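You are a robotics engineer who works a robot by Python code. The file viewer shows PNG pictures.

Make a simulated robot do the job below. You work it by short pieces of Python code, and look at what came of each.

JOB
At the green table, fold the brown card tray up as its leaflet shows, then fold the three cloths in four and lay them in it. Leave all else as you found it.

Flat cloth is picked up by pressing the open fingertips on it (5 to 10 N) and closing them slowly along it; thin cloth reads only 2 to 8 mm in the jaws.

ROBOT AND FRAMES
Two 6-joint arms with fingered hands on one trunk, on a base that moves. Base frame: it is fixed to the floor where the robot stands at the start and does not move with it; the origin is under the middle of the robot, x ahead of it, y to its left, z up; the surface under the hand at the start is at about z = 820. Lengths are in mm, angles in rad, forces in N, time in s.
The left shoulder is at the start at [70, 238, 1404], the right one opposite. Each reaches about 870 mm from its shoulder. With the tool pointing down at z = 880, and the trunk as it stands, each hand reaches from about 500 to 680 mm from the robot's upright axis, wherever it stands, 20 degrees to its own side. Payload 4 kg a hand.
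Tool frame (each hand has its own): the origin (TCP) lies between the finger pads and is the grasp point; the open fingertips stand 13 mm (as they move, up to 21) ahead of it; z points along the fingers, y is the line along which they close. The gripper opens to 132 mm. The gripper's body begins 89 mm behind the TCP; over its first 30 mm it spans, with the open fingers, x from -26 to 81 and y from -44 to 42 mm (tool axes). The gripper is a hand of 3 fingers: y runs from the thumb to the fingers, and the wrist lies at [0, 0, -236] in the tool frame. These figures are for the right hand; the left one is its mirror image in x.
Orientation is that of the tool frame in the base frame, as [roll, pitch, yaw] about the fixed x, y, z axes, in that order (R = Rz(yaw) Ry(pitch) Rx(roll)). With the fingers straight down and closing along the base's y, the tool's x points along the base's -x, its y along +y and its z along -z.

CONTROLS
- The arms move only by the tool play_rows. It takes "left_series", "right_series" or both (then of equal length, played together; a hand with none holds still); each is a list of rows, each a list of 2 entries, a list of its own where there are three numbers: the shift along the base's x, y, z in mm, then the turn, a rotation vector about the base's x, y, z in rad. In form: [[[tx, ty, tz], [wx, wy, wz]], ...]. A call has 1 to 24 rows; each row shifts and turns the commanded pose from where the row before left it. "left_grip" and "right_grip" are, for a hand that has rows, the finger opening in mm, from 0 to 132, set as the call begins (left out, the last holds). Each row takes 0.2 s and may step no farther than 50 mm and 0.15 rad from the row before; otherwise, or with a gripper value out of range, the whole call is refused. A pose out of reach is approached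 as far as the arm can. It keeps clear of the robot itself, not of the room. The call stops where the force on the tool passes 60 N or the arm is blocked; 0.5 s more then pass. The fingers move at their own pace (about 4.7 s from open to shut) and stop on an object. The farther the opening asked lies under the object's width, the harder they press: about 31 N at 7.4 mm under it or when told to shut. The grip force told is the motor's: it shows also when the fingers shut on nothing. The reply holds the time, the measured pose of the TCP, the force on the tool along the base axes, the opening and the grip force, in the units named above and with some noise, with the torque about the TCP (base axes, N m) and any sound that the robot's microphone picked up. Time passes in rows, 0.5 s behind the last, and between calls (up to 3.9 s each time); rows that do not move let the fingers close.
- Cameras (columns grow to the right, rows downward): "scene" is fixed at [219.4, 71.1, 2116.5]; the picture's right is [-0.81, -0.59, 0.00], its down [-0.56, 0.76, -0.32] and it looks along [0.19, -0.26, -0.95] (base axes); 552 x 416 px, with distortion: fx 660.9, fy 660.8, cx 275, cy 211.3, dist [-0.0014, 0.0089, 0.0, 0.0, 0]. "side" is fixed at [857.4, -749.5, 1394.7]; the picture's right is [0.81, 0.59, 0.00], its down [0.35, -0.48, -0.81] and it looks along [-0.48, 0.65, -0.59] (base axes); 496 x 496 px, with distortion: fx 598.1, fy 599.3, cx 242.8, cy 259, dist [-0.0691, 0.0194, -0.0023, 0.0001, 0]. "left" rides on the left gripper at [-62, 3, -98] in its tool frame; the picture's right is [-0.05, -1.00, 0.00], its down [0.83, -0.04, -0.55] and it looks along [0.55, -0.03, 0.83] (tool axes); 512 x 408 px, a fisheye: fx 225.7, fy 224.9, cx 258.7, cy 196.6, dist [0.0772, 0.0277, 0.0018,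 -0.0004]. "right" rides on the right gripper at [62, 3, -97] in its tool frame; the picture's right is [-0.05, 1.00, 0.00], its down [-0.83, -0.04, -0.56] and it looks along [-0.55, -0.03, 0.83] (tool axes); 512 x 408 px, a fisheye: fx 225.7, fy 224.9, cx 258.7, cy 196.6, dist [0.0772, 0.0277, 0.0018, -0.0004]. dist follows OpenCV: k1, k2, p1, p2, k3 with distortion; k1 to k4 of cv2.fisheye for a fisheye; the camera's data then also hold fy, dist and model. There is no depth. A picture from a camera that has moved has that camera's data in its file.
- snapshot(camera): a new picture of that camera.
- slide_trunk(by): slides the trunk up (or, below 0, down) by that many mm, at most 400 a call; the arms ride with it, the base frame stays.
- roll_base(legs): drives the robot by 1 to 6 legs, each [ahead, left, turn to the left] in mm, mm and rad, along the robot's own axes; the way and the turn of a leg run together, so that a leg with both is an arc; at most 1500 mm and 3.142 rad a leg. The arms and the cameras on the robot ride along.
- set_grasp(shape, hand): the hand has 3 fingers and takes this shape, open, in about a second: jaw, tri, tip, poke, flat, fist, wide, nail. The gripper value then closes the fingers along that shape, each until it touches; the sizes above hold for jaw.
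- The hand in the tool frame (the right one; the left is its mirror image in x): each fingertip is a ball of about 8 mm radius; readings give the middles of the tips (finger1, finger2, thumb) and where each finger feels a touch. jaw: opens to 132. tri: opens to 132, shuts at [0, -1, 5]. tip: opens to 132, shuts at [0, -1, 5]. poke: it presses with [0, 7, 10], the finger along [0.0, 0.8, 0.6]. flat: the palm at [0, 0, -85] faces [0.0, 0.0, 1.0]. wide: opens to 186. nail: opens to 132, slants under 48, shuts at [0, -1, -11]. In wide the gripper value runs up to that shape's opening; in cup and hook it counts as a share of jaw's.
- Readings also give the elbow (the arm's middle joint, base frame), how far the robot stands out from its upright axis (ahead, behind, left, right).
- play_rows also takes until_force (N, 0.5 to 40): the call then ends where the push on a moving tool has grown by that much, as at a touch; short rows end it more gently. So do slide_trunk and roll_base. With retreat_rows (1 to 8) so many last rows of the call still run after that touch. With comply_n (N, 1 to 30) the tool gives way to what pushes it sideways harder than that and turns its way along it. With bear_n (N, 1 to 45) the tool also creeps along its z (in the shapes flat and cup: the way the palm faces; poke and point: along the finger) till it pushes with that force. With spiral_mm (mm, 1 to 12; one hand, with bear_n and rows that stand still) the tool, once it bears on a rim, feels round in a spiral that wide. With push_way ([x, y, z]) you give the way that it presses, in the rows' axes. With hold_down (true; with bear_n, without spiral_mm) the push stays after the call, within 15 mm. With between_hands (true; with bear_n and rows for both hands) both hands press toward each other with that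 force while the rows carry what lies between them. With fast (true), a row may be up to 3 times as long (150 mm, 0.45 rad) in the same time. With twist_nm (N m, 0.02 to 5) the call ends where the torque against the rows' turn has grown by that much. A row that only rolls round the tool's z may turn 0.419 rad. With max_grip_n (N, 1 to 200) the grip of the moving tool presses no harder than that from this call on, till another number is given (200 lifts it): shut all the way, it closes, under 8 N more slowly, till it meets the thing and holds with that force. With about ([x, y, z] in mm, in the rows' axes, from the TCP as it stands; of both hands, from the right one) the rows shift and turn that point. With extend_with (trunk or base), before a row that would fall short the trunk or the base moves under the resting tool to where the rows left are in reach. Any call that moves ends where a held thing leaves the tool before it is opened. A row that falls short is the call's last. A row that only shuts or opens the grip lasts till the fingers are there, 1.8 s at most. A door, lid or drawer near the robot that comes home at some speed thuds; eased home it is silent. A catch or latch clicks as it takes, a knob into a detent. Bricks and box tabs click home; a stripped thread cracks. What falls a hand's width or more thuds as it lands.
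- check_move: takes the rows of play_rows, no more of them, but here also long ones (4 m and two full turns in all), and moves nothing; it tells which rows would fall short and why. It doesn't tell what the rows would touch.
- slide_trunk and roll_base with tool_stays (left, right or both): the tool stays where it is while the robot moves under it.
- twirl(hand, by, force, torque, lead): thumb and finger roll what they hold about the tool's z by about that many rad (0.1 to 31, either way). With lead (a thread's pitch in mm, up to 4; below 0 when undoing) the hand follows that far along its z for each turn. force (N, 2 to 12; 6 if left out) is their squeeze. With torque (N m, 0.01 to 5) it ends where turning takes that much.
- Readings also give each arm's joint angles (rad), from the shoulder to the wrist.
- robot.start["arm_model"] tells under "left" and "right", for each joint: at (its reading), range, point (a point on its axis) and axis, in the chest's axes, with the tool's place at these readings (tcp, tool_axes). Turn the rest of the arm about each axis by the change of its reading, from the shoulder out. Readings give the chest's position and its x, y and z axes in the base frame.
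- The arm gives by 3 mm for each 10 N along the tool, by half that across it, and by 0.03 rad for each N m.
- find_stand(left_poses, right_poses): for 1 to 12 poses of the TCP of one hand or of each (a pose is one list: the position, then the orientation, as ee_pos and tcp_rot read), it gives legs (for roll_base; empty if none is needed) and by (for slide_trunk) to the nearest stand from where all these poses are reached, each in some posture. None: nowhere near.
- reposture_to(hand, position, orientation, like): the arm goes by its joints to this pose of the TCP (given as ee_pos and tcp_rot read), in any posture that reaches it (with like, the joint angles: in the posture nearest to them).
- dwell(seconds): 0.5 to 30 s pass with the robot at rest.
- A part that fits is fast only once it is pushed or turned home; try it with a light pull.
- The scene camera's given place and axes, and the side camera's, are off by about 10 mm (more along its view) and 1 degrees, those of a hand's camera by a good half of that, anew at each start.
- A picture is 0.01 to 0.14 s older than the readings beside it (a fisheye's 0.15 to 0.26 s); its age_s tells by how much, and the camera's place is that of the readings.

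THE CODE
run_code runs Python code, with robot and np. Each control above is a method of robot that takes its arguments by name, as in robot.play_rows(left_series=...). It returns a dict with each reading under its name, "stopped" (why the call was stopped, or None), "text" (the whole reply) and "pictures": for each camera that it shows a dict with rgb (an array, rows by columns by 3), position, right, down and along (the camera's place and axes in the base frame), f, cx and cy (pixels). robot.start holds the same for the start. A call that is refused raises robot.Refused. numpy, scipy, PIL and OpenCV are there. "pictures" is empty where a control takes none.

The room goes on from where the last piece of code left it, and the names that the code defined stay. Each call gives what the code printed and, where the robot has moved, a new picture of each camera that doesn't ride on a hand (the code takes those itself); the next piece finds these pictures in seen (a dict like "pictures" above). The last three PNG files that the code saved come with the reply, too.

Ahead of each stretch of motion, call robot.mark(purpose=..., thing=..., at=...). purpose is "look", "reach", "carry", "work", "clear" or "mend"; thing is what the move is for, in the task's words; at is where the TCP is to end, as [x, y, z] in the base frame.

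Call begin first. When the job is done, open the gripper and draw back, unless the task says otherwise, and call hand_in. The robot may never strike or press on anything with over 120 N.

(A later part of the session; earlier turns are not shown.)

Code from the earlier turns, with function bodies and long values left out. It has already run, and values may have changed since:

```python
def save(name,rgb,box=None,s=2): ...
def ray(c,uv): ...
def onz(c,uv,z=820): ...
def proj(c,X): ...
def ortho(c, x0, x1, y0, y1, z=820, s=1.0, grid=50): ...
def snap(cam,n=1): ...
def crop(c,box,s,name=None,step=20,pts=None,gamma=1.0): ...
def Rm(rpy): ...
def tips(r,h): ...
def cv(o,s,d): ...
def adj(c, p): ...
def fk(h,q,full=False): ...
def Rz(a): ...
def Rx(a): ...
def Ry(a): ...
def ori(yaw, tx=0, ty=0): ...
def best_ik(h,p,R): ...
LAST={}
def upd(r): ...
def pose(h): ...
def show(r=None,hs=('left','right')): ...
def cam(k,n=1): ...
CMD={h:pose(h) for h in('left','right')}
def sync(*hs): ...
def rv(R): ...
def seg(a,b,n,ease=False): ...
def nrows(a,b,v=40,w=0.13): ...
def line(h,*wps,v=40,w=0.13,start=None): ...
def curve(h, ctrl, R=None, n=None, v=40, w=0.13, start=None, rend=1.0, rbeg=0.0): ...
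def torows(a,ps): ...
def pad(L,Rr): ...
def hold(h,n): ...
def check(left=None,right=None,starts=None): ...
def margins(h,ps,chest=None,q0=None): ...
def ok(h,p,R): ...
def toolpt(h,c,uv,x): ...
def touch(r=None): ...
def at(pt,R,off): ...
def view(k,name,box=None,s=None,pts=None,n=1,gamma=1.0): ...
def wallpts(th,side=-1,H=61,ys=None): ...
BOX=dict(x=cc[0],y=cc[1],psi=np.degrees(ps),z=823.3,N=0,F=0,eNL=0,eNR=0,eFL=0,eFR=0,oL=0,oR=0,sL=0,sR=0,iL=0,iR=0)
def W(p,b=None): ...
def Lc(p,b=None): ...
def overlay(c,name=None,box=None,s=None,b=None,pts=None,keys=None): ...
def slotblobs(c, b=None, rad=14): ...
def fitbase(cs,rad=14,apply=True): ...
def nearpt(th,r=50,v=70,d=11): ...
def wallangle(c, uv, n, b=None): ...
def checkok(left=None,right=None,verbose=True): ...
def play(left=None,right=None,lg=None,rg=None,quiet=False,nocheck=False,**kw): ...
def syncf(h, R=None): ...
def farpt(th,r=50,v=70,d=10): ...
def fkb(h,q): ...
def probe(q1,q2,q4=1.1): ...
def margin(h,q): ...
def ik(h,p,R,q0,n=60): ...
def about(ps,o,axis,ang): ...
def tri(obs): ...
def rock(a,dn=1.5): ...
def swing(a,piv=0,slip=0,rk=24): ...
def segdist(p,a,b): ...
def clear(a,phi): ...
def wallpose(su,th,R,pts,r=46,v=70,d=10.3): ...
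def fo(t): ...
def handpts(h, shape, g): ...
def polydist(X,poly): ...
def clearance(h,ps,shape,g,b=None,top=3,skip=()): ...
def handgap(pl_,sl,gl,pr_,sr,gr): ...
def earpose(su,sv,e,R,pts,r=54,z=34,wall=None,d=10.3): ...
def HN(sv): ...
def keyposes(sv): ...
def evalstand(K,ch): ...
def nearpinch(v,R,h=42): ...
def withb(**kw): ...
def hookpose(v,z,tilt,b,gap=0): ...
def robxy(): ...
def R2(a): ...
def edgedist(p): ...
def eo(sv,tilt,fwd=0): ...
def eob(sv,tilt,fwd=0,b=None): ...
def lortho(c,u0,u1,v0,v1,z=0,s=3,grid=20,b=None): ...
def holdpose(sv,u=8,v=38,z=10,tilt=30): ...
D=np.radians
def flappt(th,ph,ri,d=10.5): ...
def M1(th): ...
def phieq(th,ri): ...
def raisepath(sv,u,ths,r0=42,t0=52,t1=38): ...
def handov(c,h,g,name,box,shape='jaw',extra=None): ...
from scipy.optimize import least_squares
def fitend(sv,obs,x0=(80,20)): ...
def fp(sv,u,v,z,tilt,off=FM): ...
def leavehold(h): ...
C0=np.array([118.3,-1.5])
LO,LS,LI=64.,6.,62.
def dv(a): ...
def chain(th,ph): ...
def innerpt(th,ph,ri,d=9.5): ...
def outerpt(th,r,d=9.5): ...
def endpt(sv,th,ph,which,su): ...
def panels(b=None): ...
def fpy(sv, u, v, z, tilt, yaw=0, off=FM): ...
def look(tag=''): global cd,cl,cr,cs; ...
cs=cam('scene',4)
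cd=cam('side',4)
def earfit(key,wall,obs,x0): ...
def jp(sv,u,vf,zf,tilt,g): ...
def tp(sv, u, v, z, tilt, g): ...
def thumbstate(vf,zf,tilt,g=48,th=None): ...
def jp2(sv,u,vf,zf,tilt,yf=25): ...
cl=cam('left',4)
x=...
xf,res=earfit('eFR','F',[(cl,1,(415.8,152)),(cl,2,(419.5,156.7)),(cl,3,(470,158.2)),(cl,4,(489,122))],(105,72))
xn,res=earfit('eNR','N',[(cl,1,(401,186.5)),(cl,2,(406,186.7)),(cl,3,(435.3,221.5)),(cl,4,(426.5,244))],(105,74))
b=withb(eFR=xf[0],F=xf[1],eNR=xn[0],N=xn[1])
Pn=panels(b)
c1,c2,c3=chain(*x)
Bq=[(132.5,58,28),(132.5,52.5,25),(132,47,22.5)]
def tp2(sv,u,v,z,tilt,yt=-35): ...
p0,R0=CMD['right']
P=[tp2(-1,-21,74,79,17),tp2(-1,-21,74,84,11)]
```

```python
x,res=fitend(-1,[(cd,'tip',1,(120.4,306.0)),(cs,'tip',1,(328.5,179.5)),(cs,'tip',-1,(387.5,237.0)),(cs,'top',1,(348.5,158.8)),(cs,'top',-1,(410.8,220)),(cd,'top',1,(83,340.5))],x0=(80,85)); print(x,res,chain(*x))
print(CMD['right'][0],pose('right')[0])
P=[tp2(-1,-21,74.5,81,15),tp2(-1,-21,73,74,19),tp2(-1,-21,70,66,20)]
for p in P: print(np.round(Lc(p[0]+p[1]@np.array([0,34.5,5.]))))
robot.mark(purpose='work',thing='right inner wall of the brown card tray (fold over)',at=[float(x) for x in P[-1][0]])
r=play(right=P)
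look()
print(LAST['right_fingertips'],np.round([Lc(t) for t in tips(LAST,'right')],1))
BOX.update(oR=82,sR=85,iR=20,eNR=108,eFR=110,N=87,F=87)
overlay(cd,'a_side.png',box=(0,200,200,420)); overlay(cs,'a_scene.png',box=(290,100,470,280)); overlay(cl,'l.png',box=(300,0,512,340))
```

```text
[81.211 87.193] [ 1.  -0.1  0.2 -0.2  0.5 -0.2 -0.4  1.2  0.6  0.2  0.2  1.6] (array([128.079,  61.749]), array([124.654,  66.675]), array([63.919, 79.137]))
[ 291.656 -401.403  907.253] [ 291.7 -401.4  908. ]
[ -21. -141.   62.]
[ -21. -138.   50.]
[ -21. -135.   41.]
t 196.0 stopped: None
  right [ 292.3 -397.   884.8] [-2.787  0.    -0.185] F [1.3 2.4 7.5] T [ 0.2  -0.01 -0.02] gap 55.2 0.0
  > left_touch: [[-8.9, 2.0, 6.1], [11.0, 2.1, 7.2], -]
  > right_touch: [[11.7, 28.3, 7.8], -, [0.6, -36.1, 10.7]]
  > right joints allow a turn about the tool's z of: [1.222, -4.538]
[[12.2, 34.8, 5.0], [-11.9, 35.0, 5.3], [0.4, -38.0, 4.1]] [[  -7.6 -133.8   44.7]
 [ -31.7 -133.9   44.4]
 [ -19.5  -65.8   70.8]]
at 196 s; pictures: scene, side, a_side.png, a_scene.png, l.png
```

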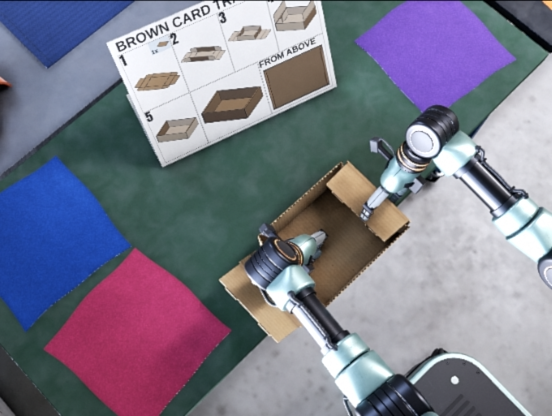

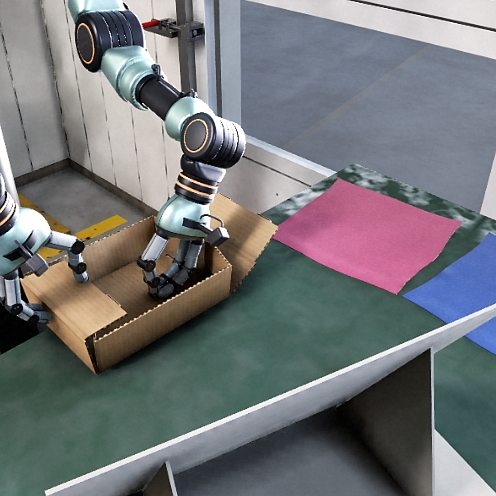

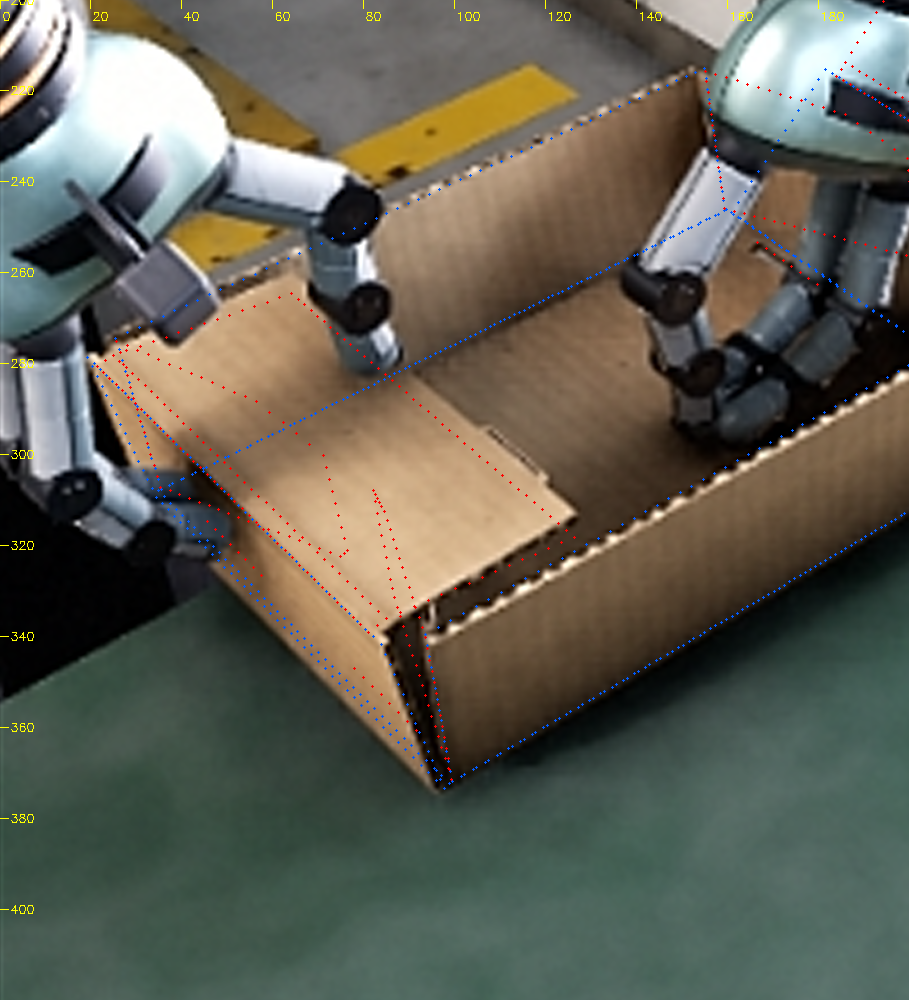

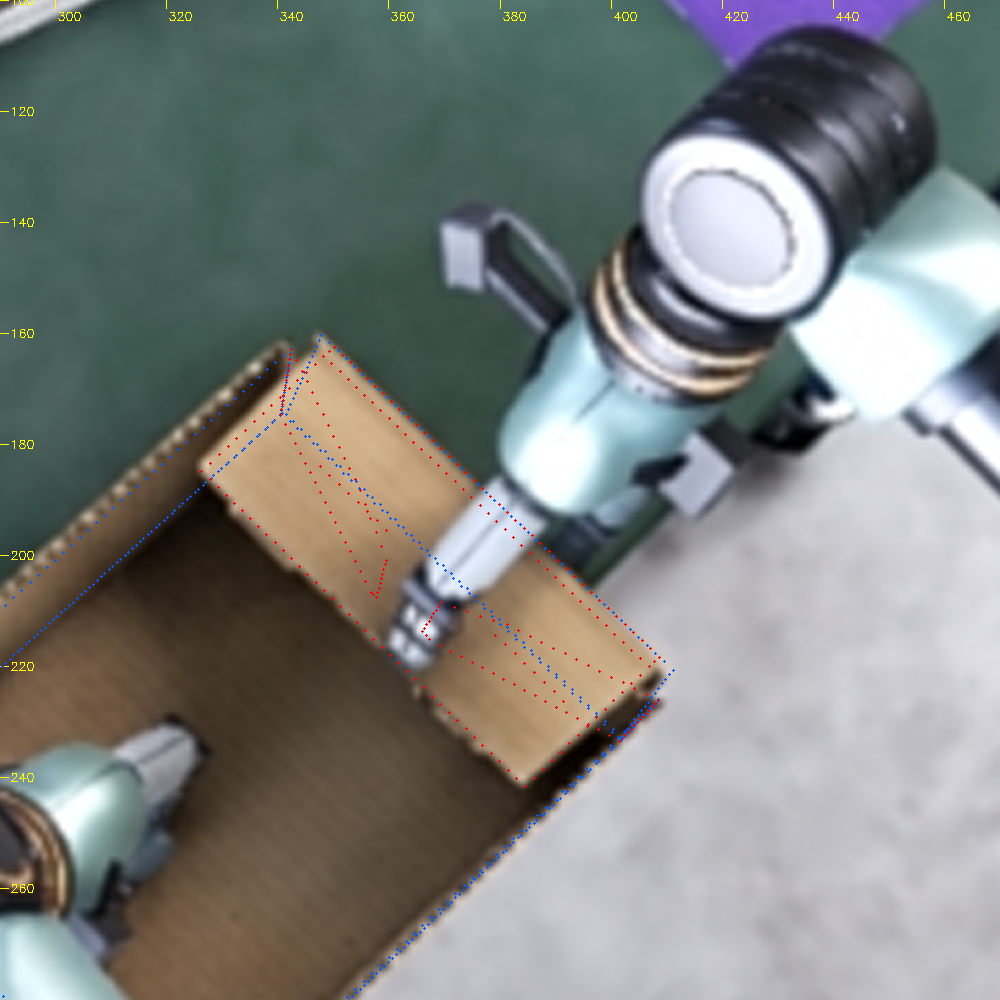

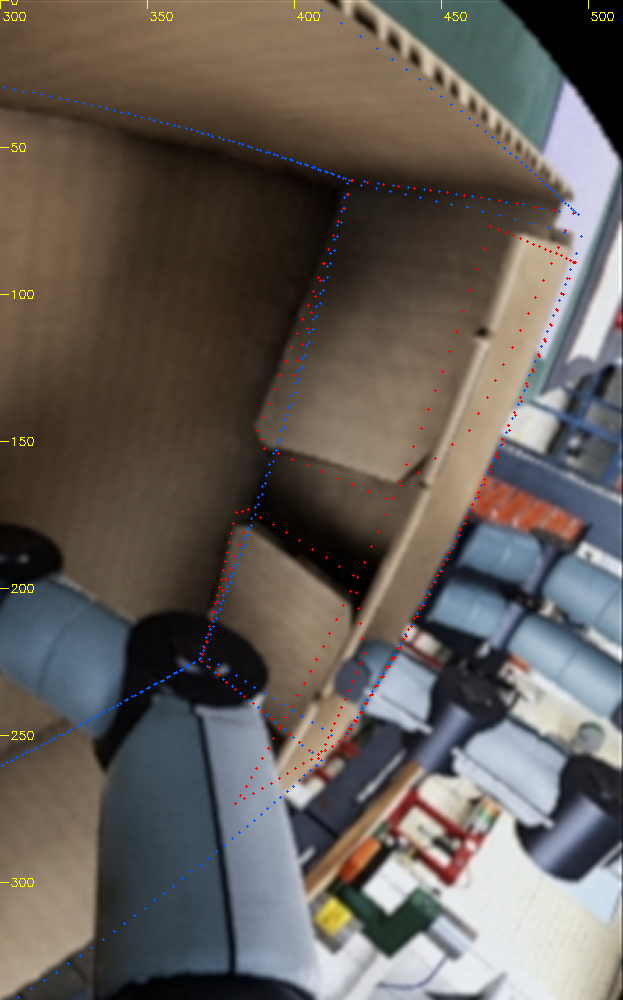

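```python
P=[tp2(-1,-21,72,59,19),tp2(-1,-21,74,52,18),tp2(-1,-21,76.5,46,17)]
for p in P: print(np.round(Lc(p[0]+p[1]@np.array([0,34.5,5.]))))
r=play(right=P)
look()
print(LAST['right_fingertips'],np.round([Lc(t) for t in tips(LAST,'right')],1))
BOX.update(oR=86,sR=85,iR=35,eNR=98,eFR=98,N=90,F=90)
overlay(cd,'a_side.png',box=(0,200,200,420)); overlay(cs,'a_scene.png',box=(290,100,470,280)); overlay(cl,'l.png',box=(300,0,512,340))
```

```text
[ -21. -137.   35.]
[ -21. -140.   30.]
[ -21. -143.   25.]
t 197.1 stopped: None
  right [ 292.1 -400.5  873.7] [-2.819 -0.01  -0.182] F [-0.2  5.2 19.2] T [ 0.65 -0.11  0.05] gap 56.6 0.1
  > left_touch: [[-9.6, 1.9, 5.7], [11.0, 2.6, 6.1], -]
  > right_touch: [-, -, [0.2, -36.0, 9.1]]
  > right joints allow a turn about the tool's z of: [1.222, -4.538]
[[12.2, 34.8, 5.0], [-11.9, 35.0, 5.3], [0.2, -39.1, 3.5]] [[  -6.9 -137.7   34.7]
 [ -31.  -137.9   34.2]
 [ -19.5  -68.2   59.5]]
at 197 s; pictures: scene, side, a_side.png, a_scene.png, l.png
```

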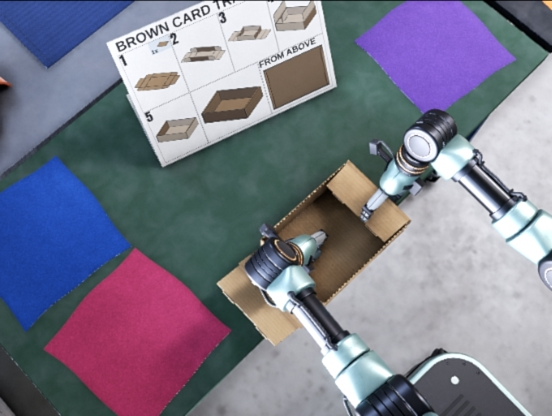

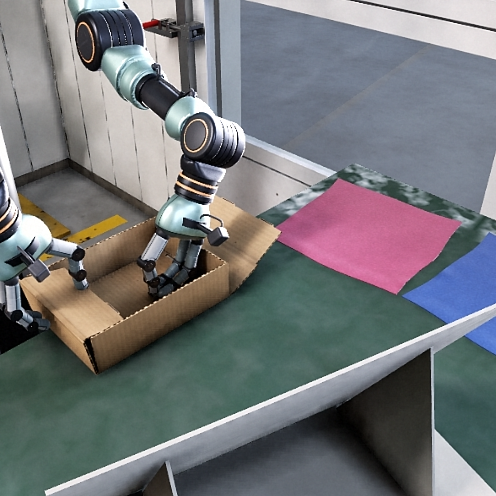

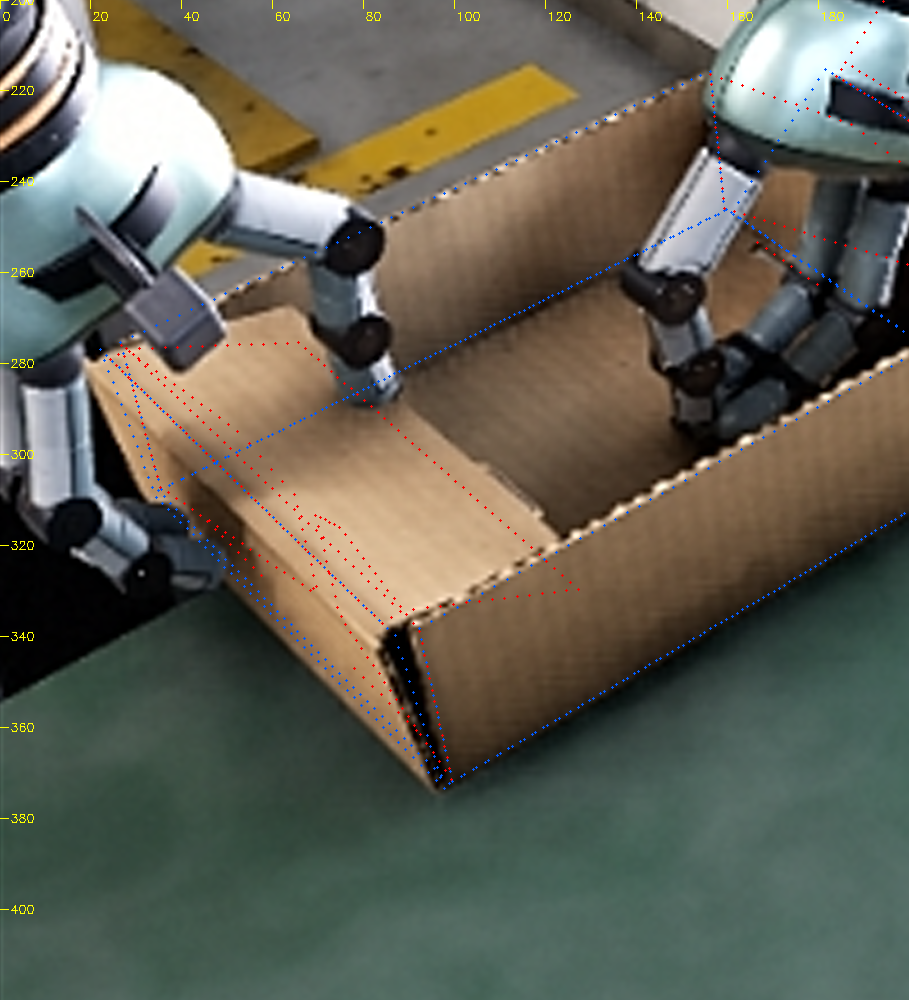

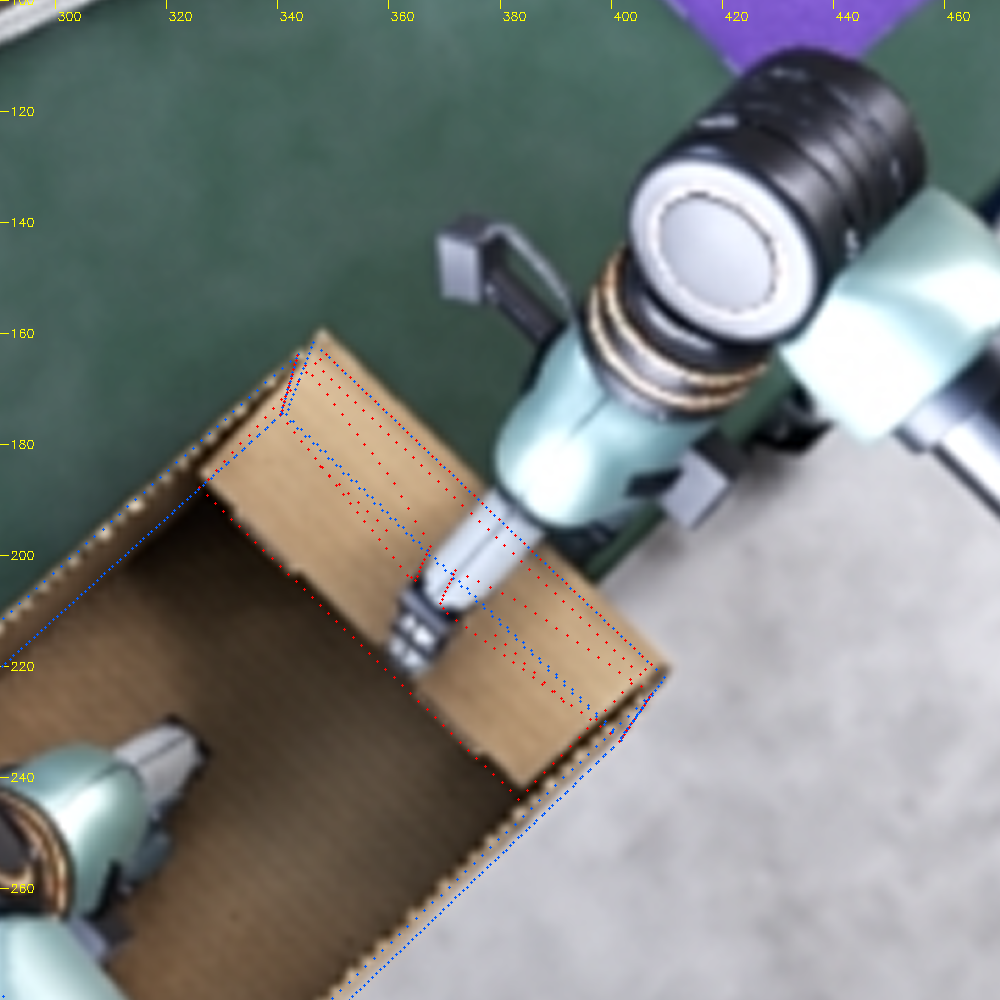

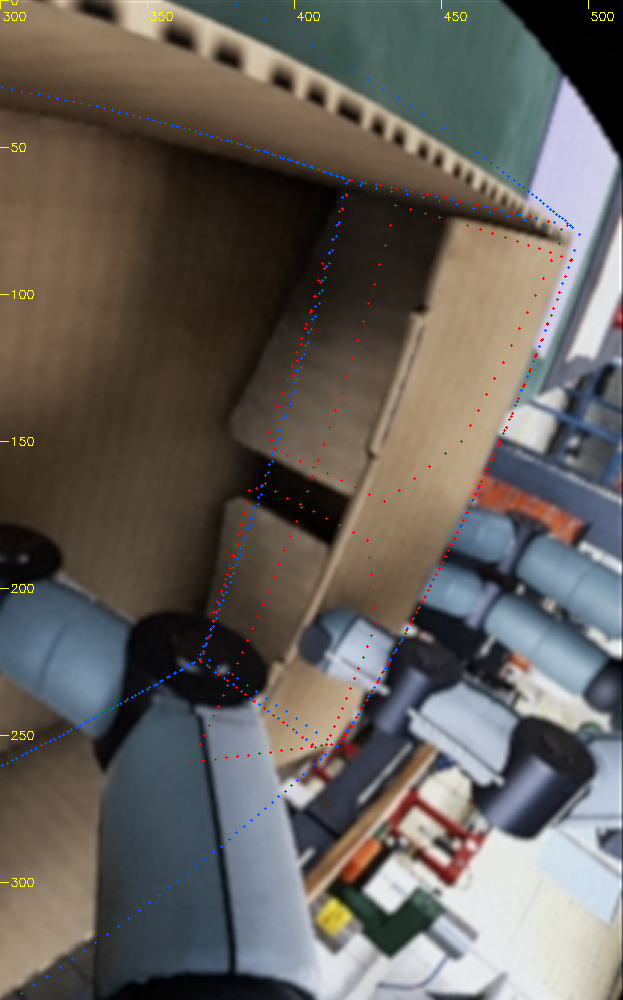

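```python
P=[tp2(-1,-21,82,48,17),tp2(-1,-21,88,50,17),tp2(-1,-21,94,52,17)]
r=play(right=P)
look()
print(LAST['right_fingertips'],np.round([Lc(t) for t in tips(LAST,'right')],1))
BOX.update(oR=70,sR=85,iR=32,eNR=98,eFR=98,N=90,F=90)
overlay(cd,'a_side.png',box=(0,200,200,420)); overlay(cs,'a_scene.png',box=(290,100,470,280)); overlay(cl,'l.png',box=(300,0,512,340))
```

```text
t 198.2 stopped: None
  right [ 290.2 -416.2  875.7] [-2.82  -0.007 -0.183] F [ 4.3 11.7 13.5] T [ 0.43 -0.04 -0.07] gap 56.3 0.1
  > left_touch: [[-8.1, 1.8, 5.2], [10.9, 1.8, 4.9], -]
  > right_touch: [-, -, [0.0, -36.0, 10.1]]
  > right joints allow a turn about the tool's z of: [1.222, -4.538]
[[12.2, 34.8, 5.0], [-11.9, 35.0, 5.3], [0.1, -39.0, 4.4]] [[  -5.9 -153.5   36.7]
 [ -30.  -153.7   36.2]
 [ -18.4  -83.7   60.6]]
at 198 s; pictures: scene, side, a_side.png, a_scene.png, l.png
```

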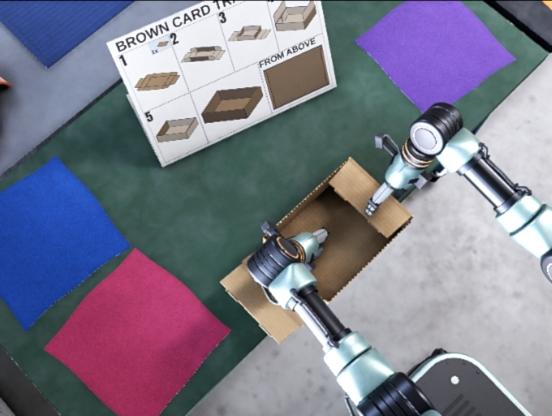

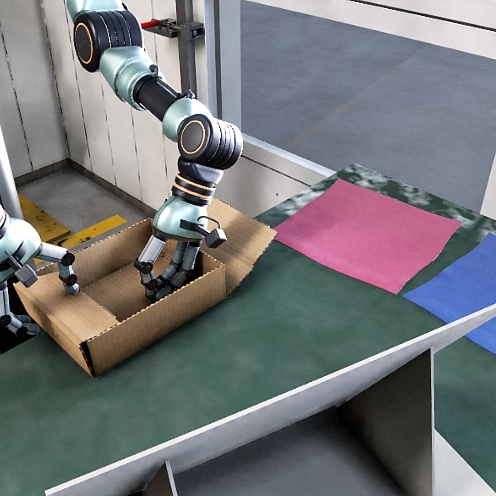

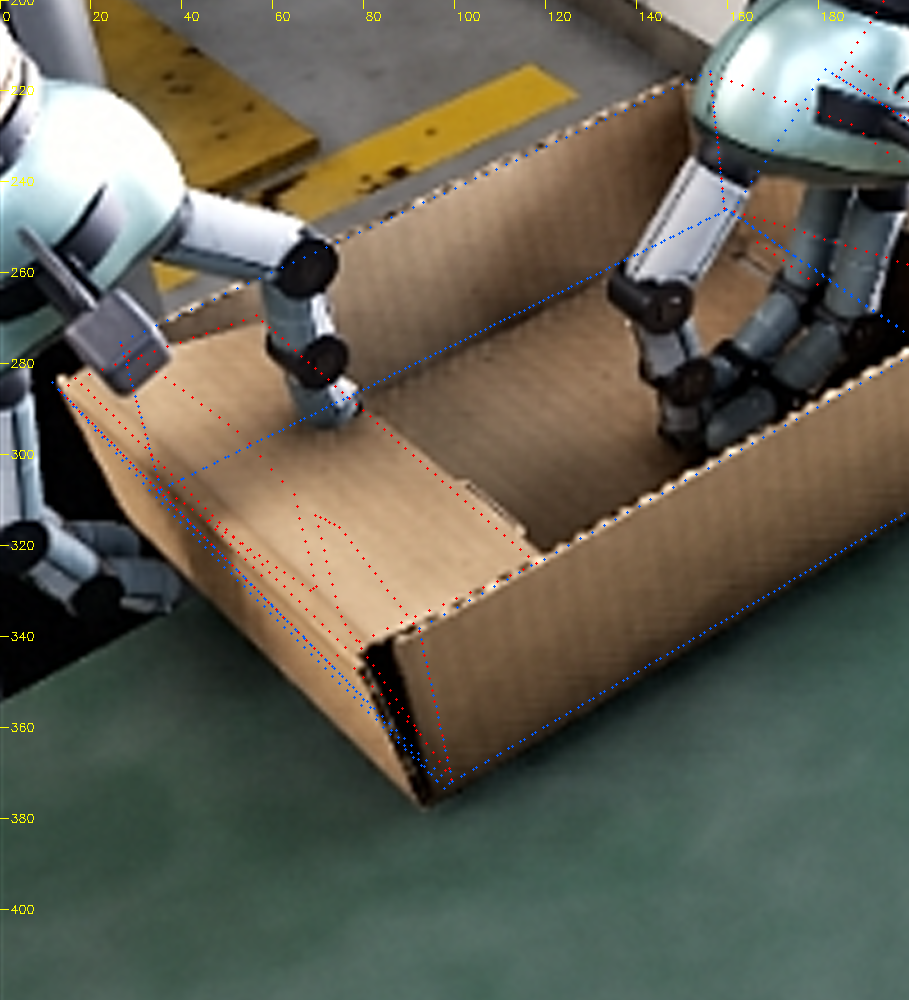

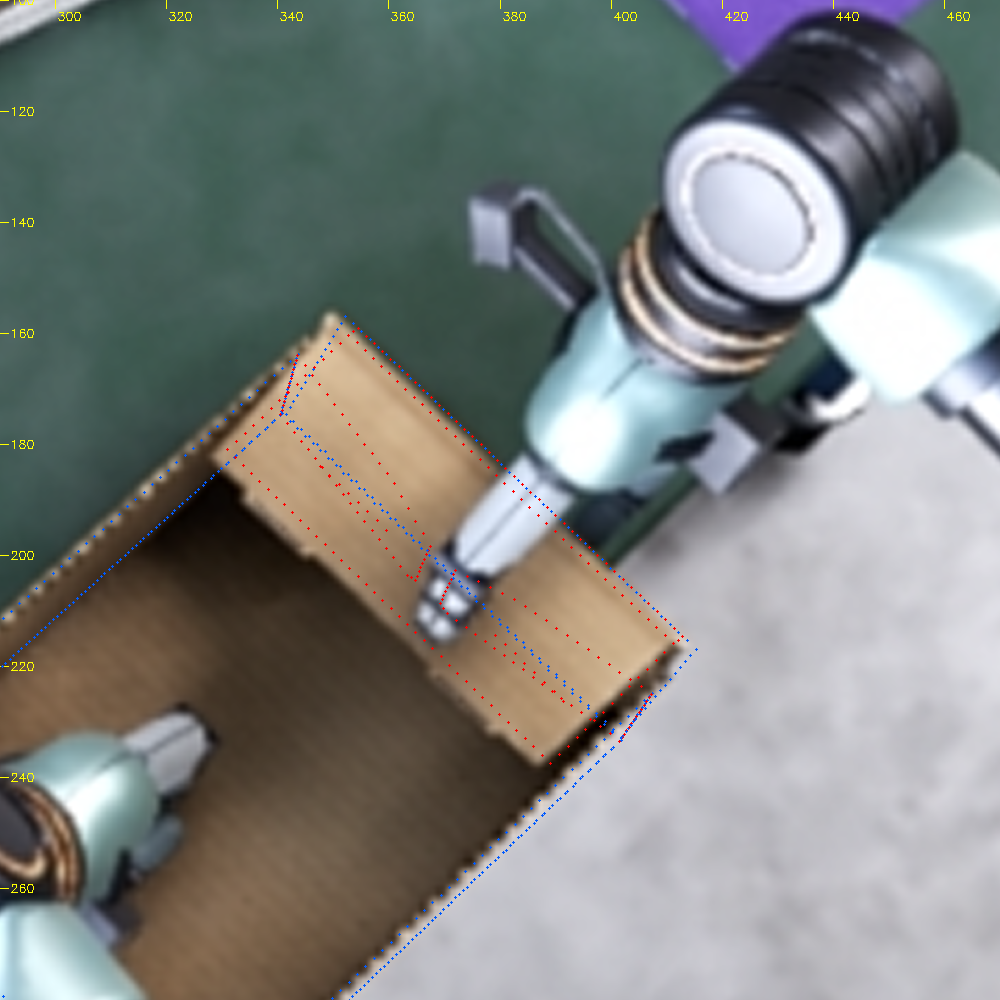

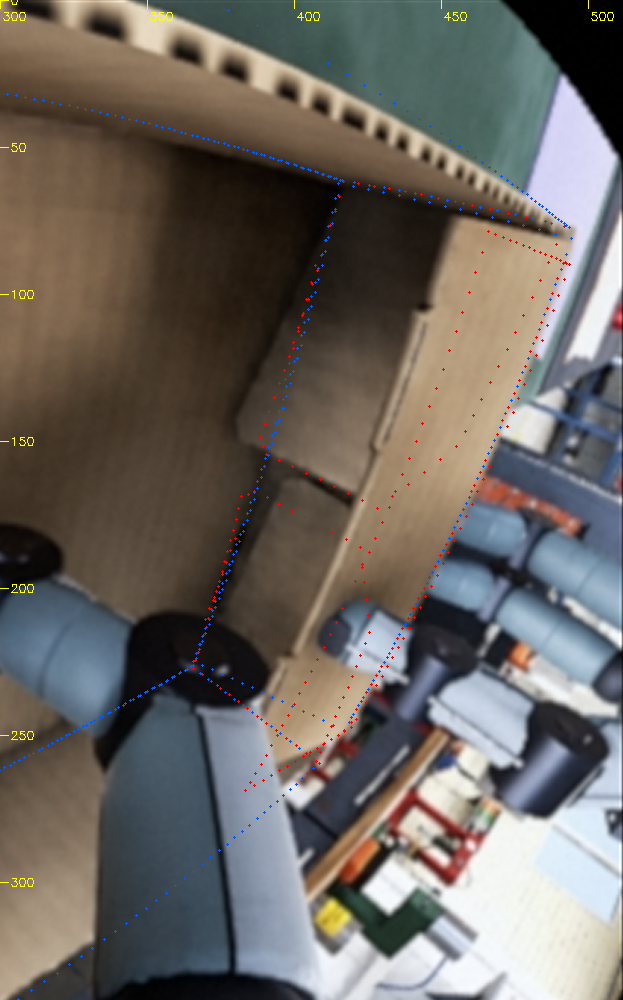

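```python
cs=cam('scene',4); cd=cam('side',4); cl=cam('left',4); cr=cam('right',3)
print(LAST['left_ee_pos'],LAST['left_contact_force'])
crop(cl,(340,40,512,300),5,'l.png',step=10,gamma=0.6)
crop(cd,(0,190,290,400),4,'a_side.png',step=20)
crop(cs,(205,140,425,355),5,'a_scene.png',step=20)
```

```text
[349.1, -267.3, 830.7] [-1.5, -7.5, 17.8]
at 198 s; pictures: l.png, a_side.png, a_scene.png
```

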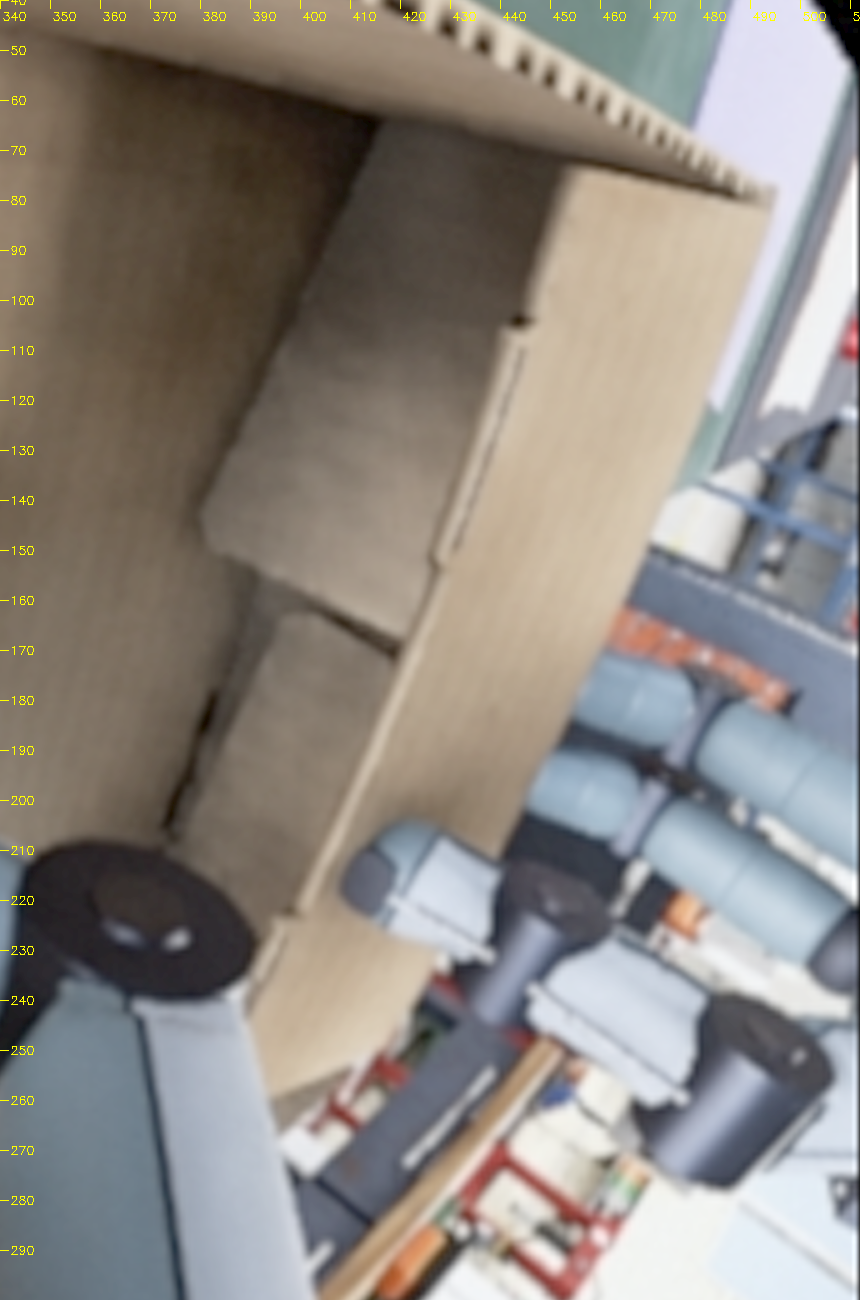

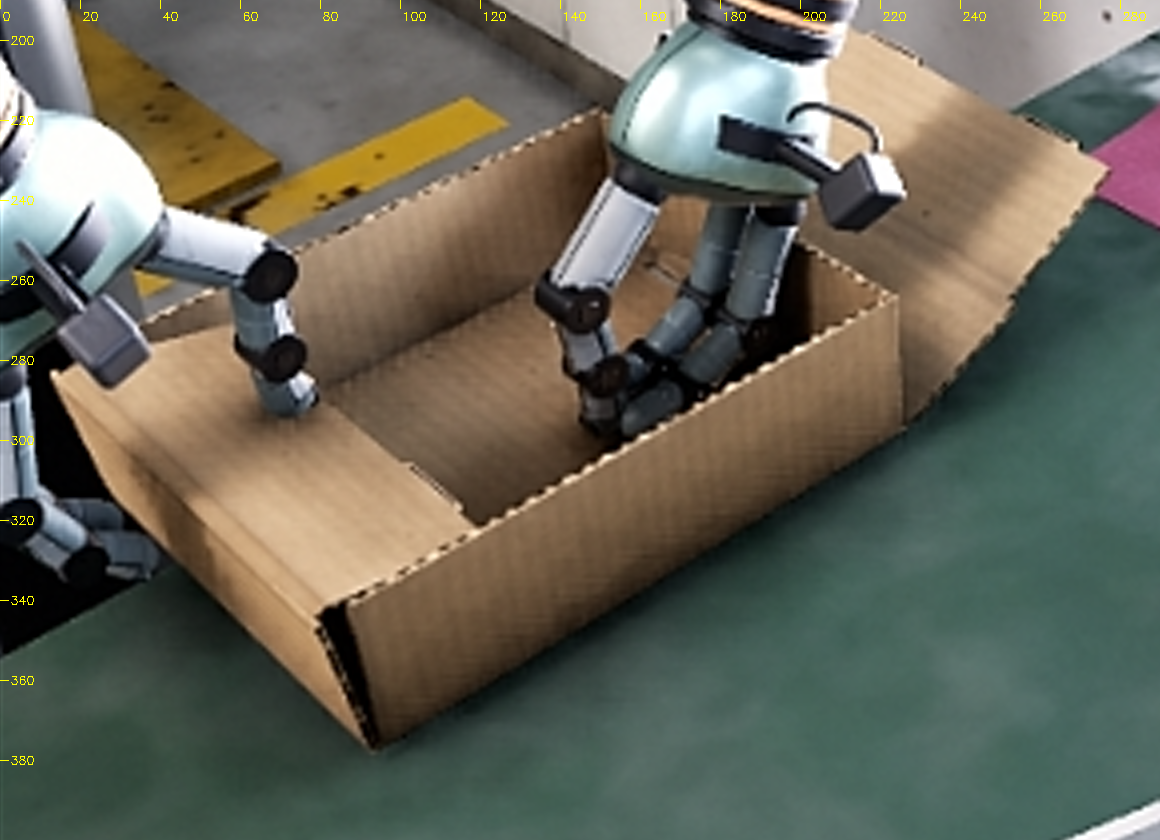

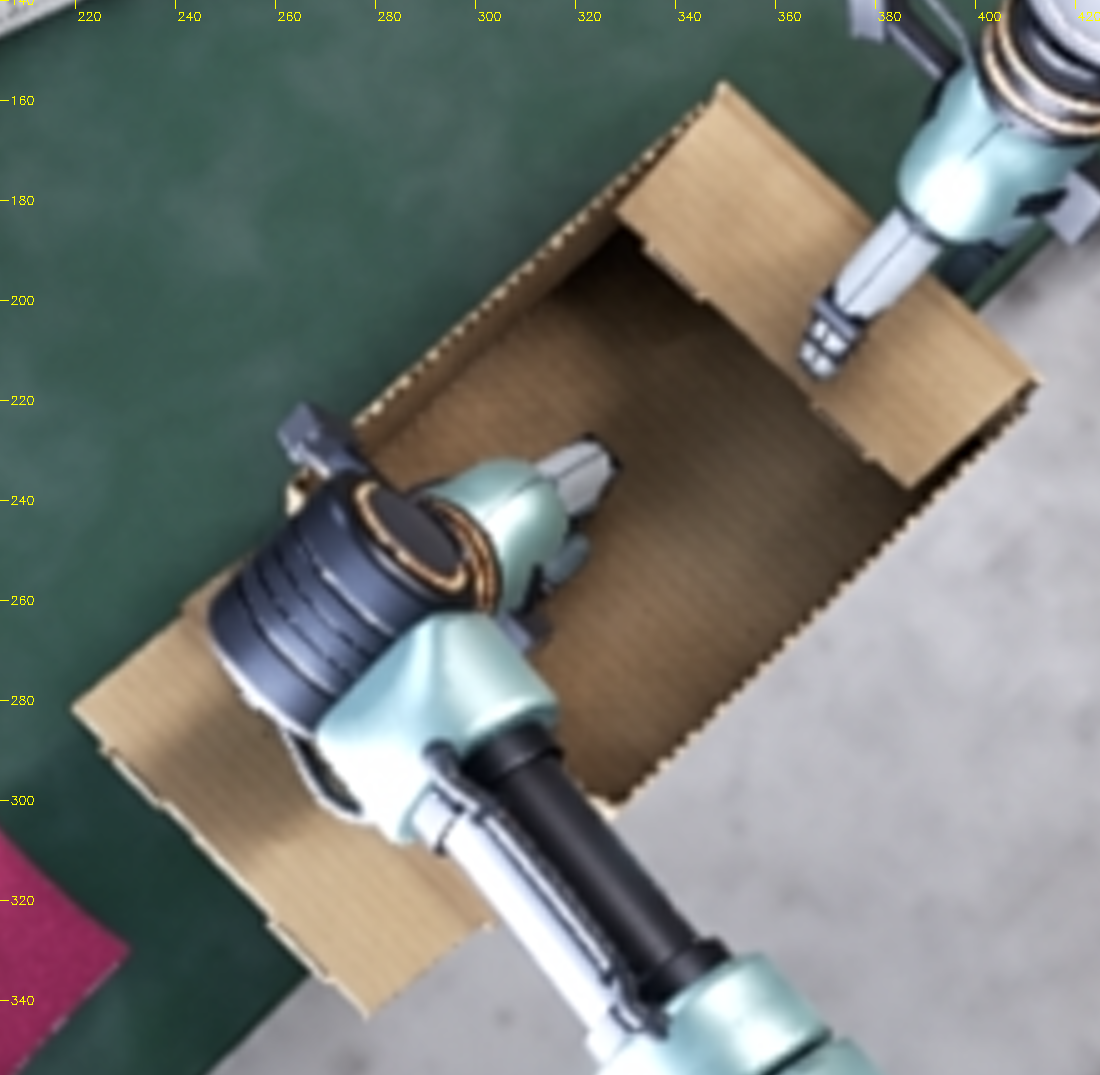

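```python
def ptof(b,name,*a):
    if name=='fb':   # outer bottom corner of a long wall
        su,sv=a; return W([su*91.2,sv*117,-2],b)
    if name=='wt':   # top corner of a long wall (mid thickness)
        su,sv=a; t=b['F' if su>0 else 'N']; return W([su*(90+62*np.cos(D(t))),sv*116,-1.5+62.5*np.sin(D(t))],b)
    if name=='fc':
        su,sv=a; return W([su*88.6,sv*115,0],b)
    if name in ('top','tip'):
        su,sv=a; s='L' if sv>0 else 'R'; th=b['o'+s]; c1=C0+LO*dv(th); c3=c1+LS*dv(th+b['s'+s])+LI*dv(th+b['s'+s]+b['i'+s])
        return W([su*87.8,sv*c1[0],c1[1]],b) if name=='top' else W([su*81.2,sv*c3[0],c3[1]],b)
    return panels(b)[name][a[0]]
def fitall(keys,obs,apply=True):
    def f(x):
        b=withb(**dict(zip(keys,x)))
        return np.concatenate([np.array(proj(o[0],np.array([ptof(b,*o[2:])]))).reshape(2)-np.array(o[1]) for o in obs])
    s=least_squares(f,[BOX[k] for k in keys],loss='soft_l1')
    print({k:round(float(v),1) for k,v in zip(keys,s.x)},np.round(s.fun,1).tolist())
    if apply: BOX.update(dict(zip(keys,[float(v) for v in s.x])))
BOX.update(oR=78,sR=85,iR=28,eFR=108,eNR=88,N=84,F=91)
fitall(['x','y','psi','F','N','oR','iR','eFR'],[(cd,(94,377),'fb',1,-1),(cd,(226.3,296.5),'fb',1,1),(cd,(87.5,340.5),'wt',1,-1),(cd,(222.5,263),'wt',1,1),(cd,(150,217.5),'wt',-1,1),(cd,(79.5,345),'top',1,-1),(cd,(13.5,283),'top',-1,-1),
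 (cs,(328,182),'tip',1,-1),(cs,(386.5,237.5),'tip',-1,-1),(cs,(349.7,156.8),'top',1,-1),(cs,(412,216),'top',-1,-1),(cs,(329.5,301),'wt',-1,1),
 (cl,(380.5,144),'eFR',1),(cl,(383.5,150.5),'eFR',2),(cl,(416,64),'fc',1,-1),(cl,(452.5,73.5),'tip',1,-1),(cl,(393,259),'tip',-1,-1)])
print(np.round([Lc(t) for t in tips(LAST,'right')],1)); print(np.round([Lc(p) for p in panels()['eFR']],1)); print(np.round([Lc(p) for p in panels()['iR']],1))
```

```text
{'x': 328.3, 'y': -307.8, 'psi': -9.3, 'F': 93.2, 'N': 92.3, 'oR': 80.9, 'iR': 29.9, 'eFR': 109.7} [2.5, 0.6, 0.1, 0.4, -0.1, 0.1, 0.3, -0.4, 0.0, -0.1, -0.2, 0.6, -1.2, -0.3, 1.1, 1.2, 1.8, 0.6, 0.1, 0.5, 2.4, -0.0, -1.0, 1.0, 1.3, -1.2, -0.1, -1.8, 2.7, -3.8, -0.2, 1.0, -15.4, 4.2]
[[  -8.3 -144.8   36.7]
 [ -32.4 -144.5   36.2]
 [ -19.1  -74.8   60.6]]
[[  88.5 -115.8    1. ]
 [  14.3  -89.2   -3.1]
 [  10.3  -87.9    0.6]
 [   8.2  -87.9   38.6]
 [  30.   -96.    52.3]
 [  85.3 -115.8   59.9]]
[[ -81.2 -122.6   63.2]
 [ -81.2  -62.9   46.3]
 [  81.2  -62.9   46.3]
 [  81.2 -122.6   63.2]]
at 198 s; pictures: none, as the robot has not moved
```

```python
p0,R0=CMD['right']; print(np.round(Lc(p0+R0@np.array([0,-35,4.]))))
P=[tp2(-1,-21,81,61,17),tp2(-1,-21,81,67,17),tp2(-1,-21,88,69.5,17),tp2(-1,-21,96,71.5,17)]
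robot.mark(purpose='mend',thing='far right ear of the brown card tray (bring it out against the end wall)',at=[float(x) for x in P[-1][0]])
r=play(right=P)
look()
print(LAST['left_ee_pos'],LAST['left_contact_force'])
print(LAST['right_fingertips'],np.round([Lc(t) for t in tips(LAST,'right')],1))
BOX.update(oR=68,sR=85,iR=20,eNR=88,eFR=94,N=87,F=87)
overlay(cd,'a_side.png',box=(0,200,200,420)); overlay(cs,'a_scene.png',box=(290,100,470,280)); overlay(cl,'l.png',box=(300,0,512,340))
```

```text
[-22. -85.  52.]
t 199.5 stopped: None
  right [ 286.3 -435.1  889.1] [-2.841  0.003 -0.166] F [ 0.4 -0.4  2.8] T [ 0.06  0.   -0.01] gap 48.2 0.1
  > left_touch: [[-11.3, 21.3, -4.8], [11.7, 21.0, -3.9], -]
  > right_touch: [-, -, [0.5, -31.3, 12.0]]
  > right joints allow a turn about the tool's z of: [1.396, -4.538]
[349.4, -266.9, 830.3] [-2.9, -2.7, 19.7]
[[12.2, 34.8, 5.0], [-11.9, 35.0, 5.3], [-0.1, -28.1, 3.2]] [[  -8.7 -164.2   50.7]
 [ -32.8 -164.3   50.4]
 [ -20.7 -104.7   71.1]]
at 200 s; pictures: scene, side, a_side.png, a_scene.png, l.png
```

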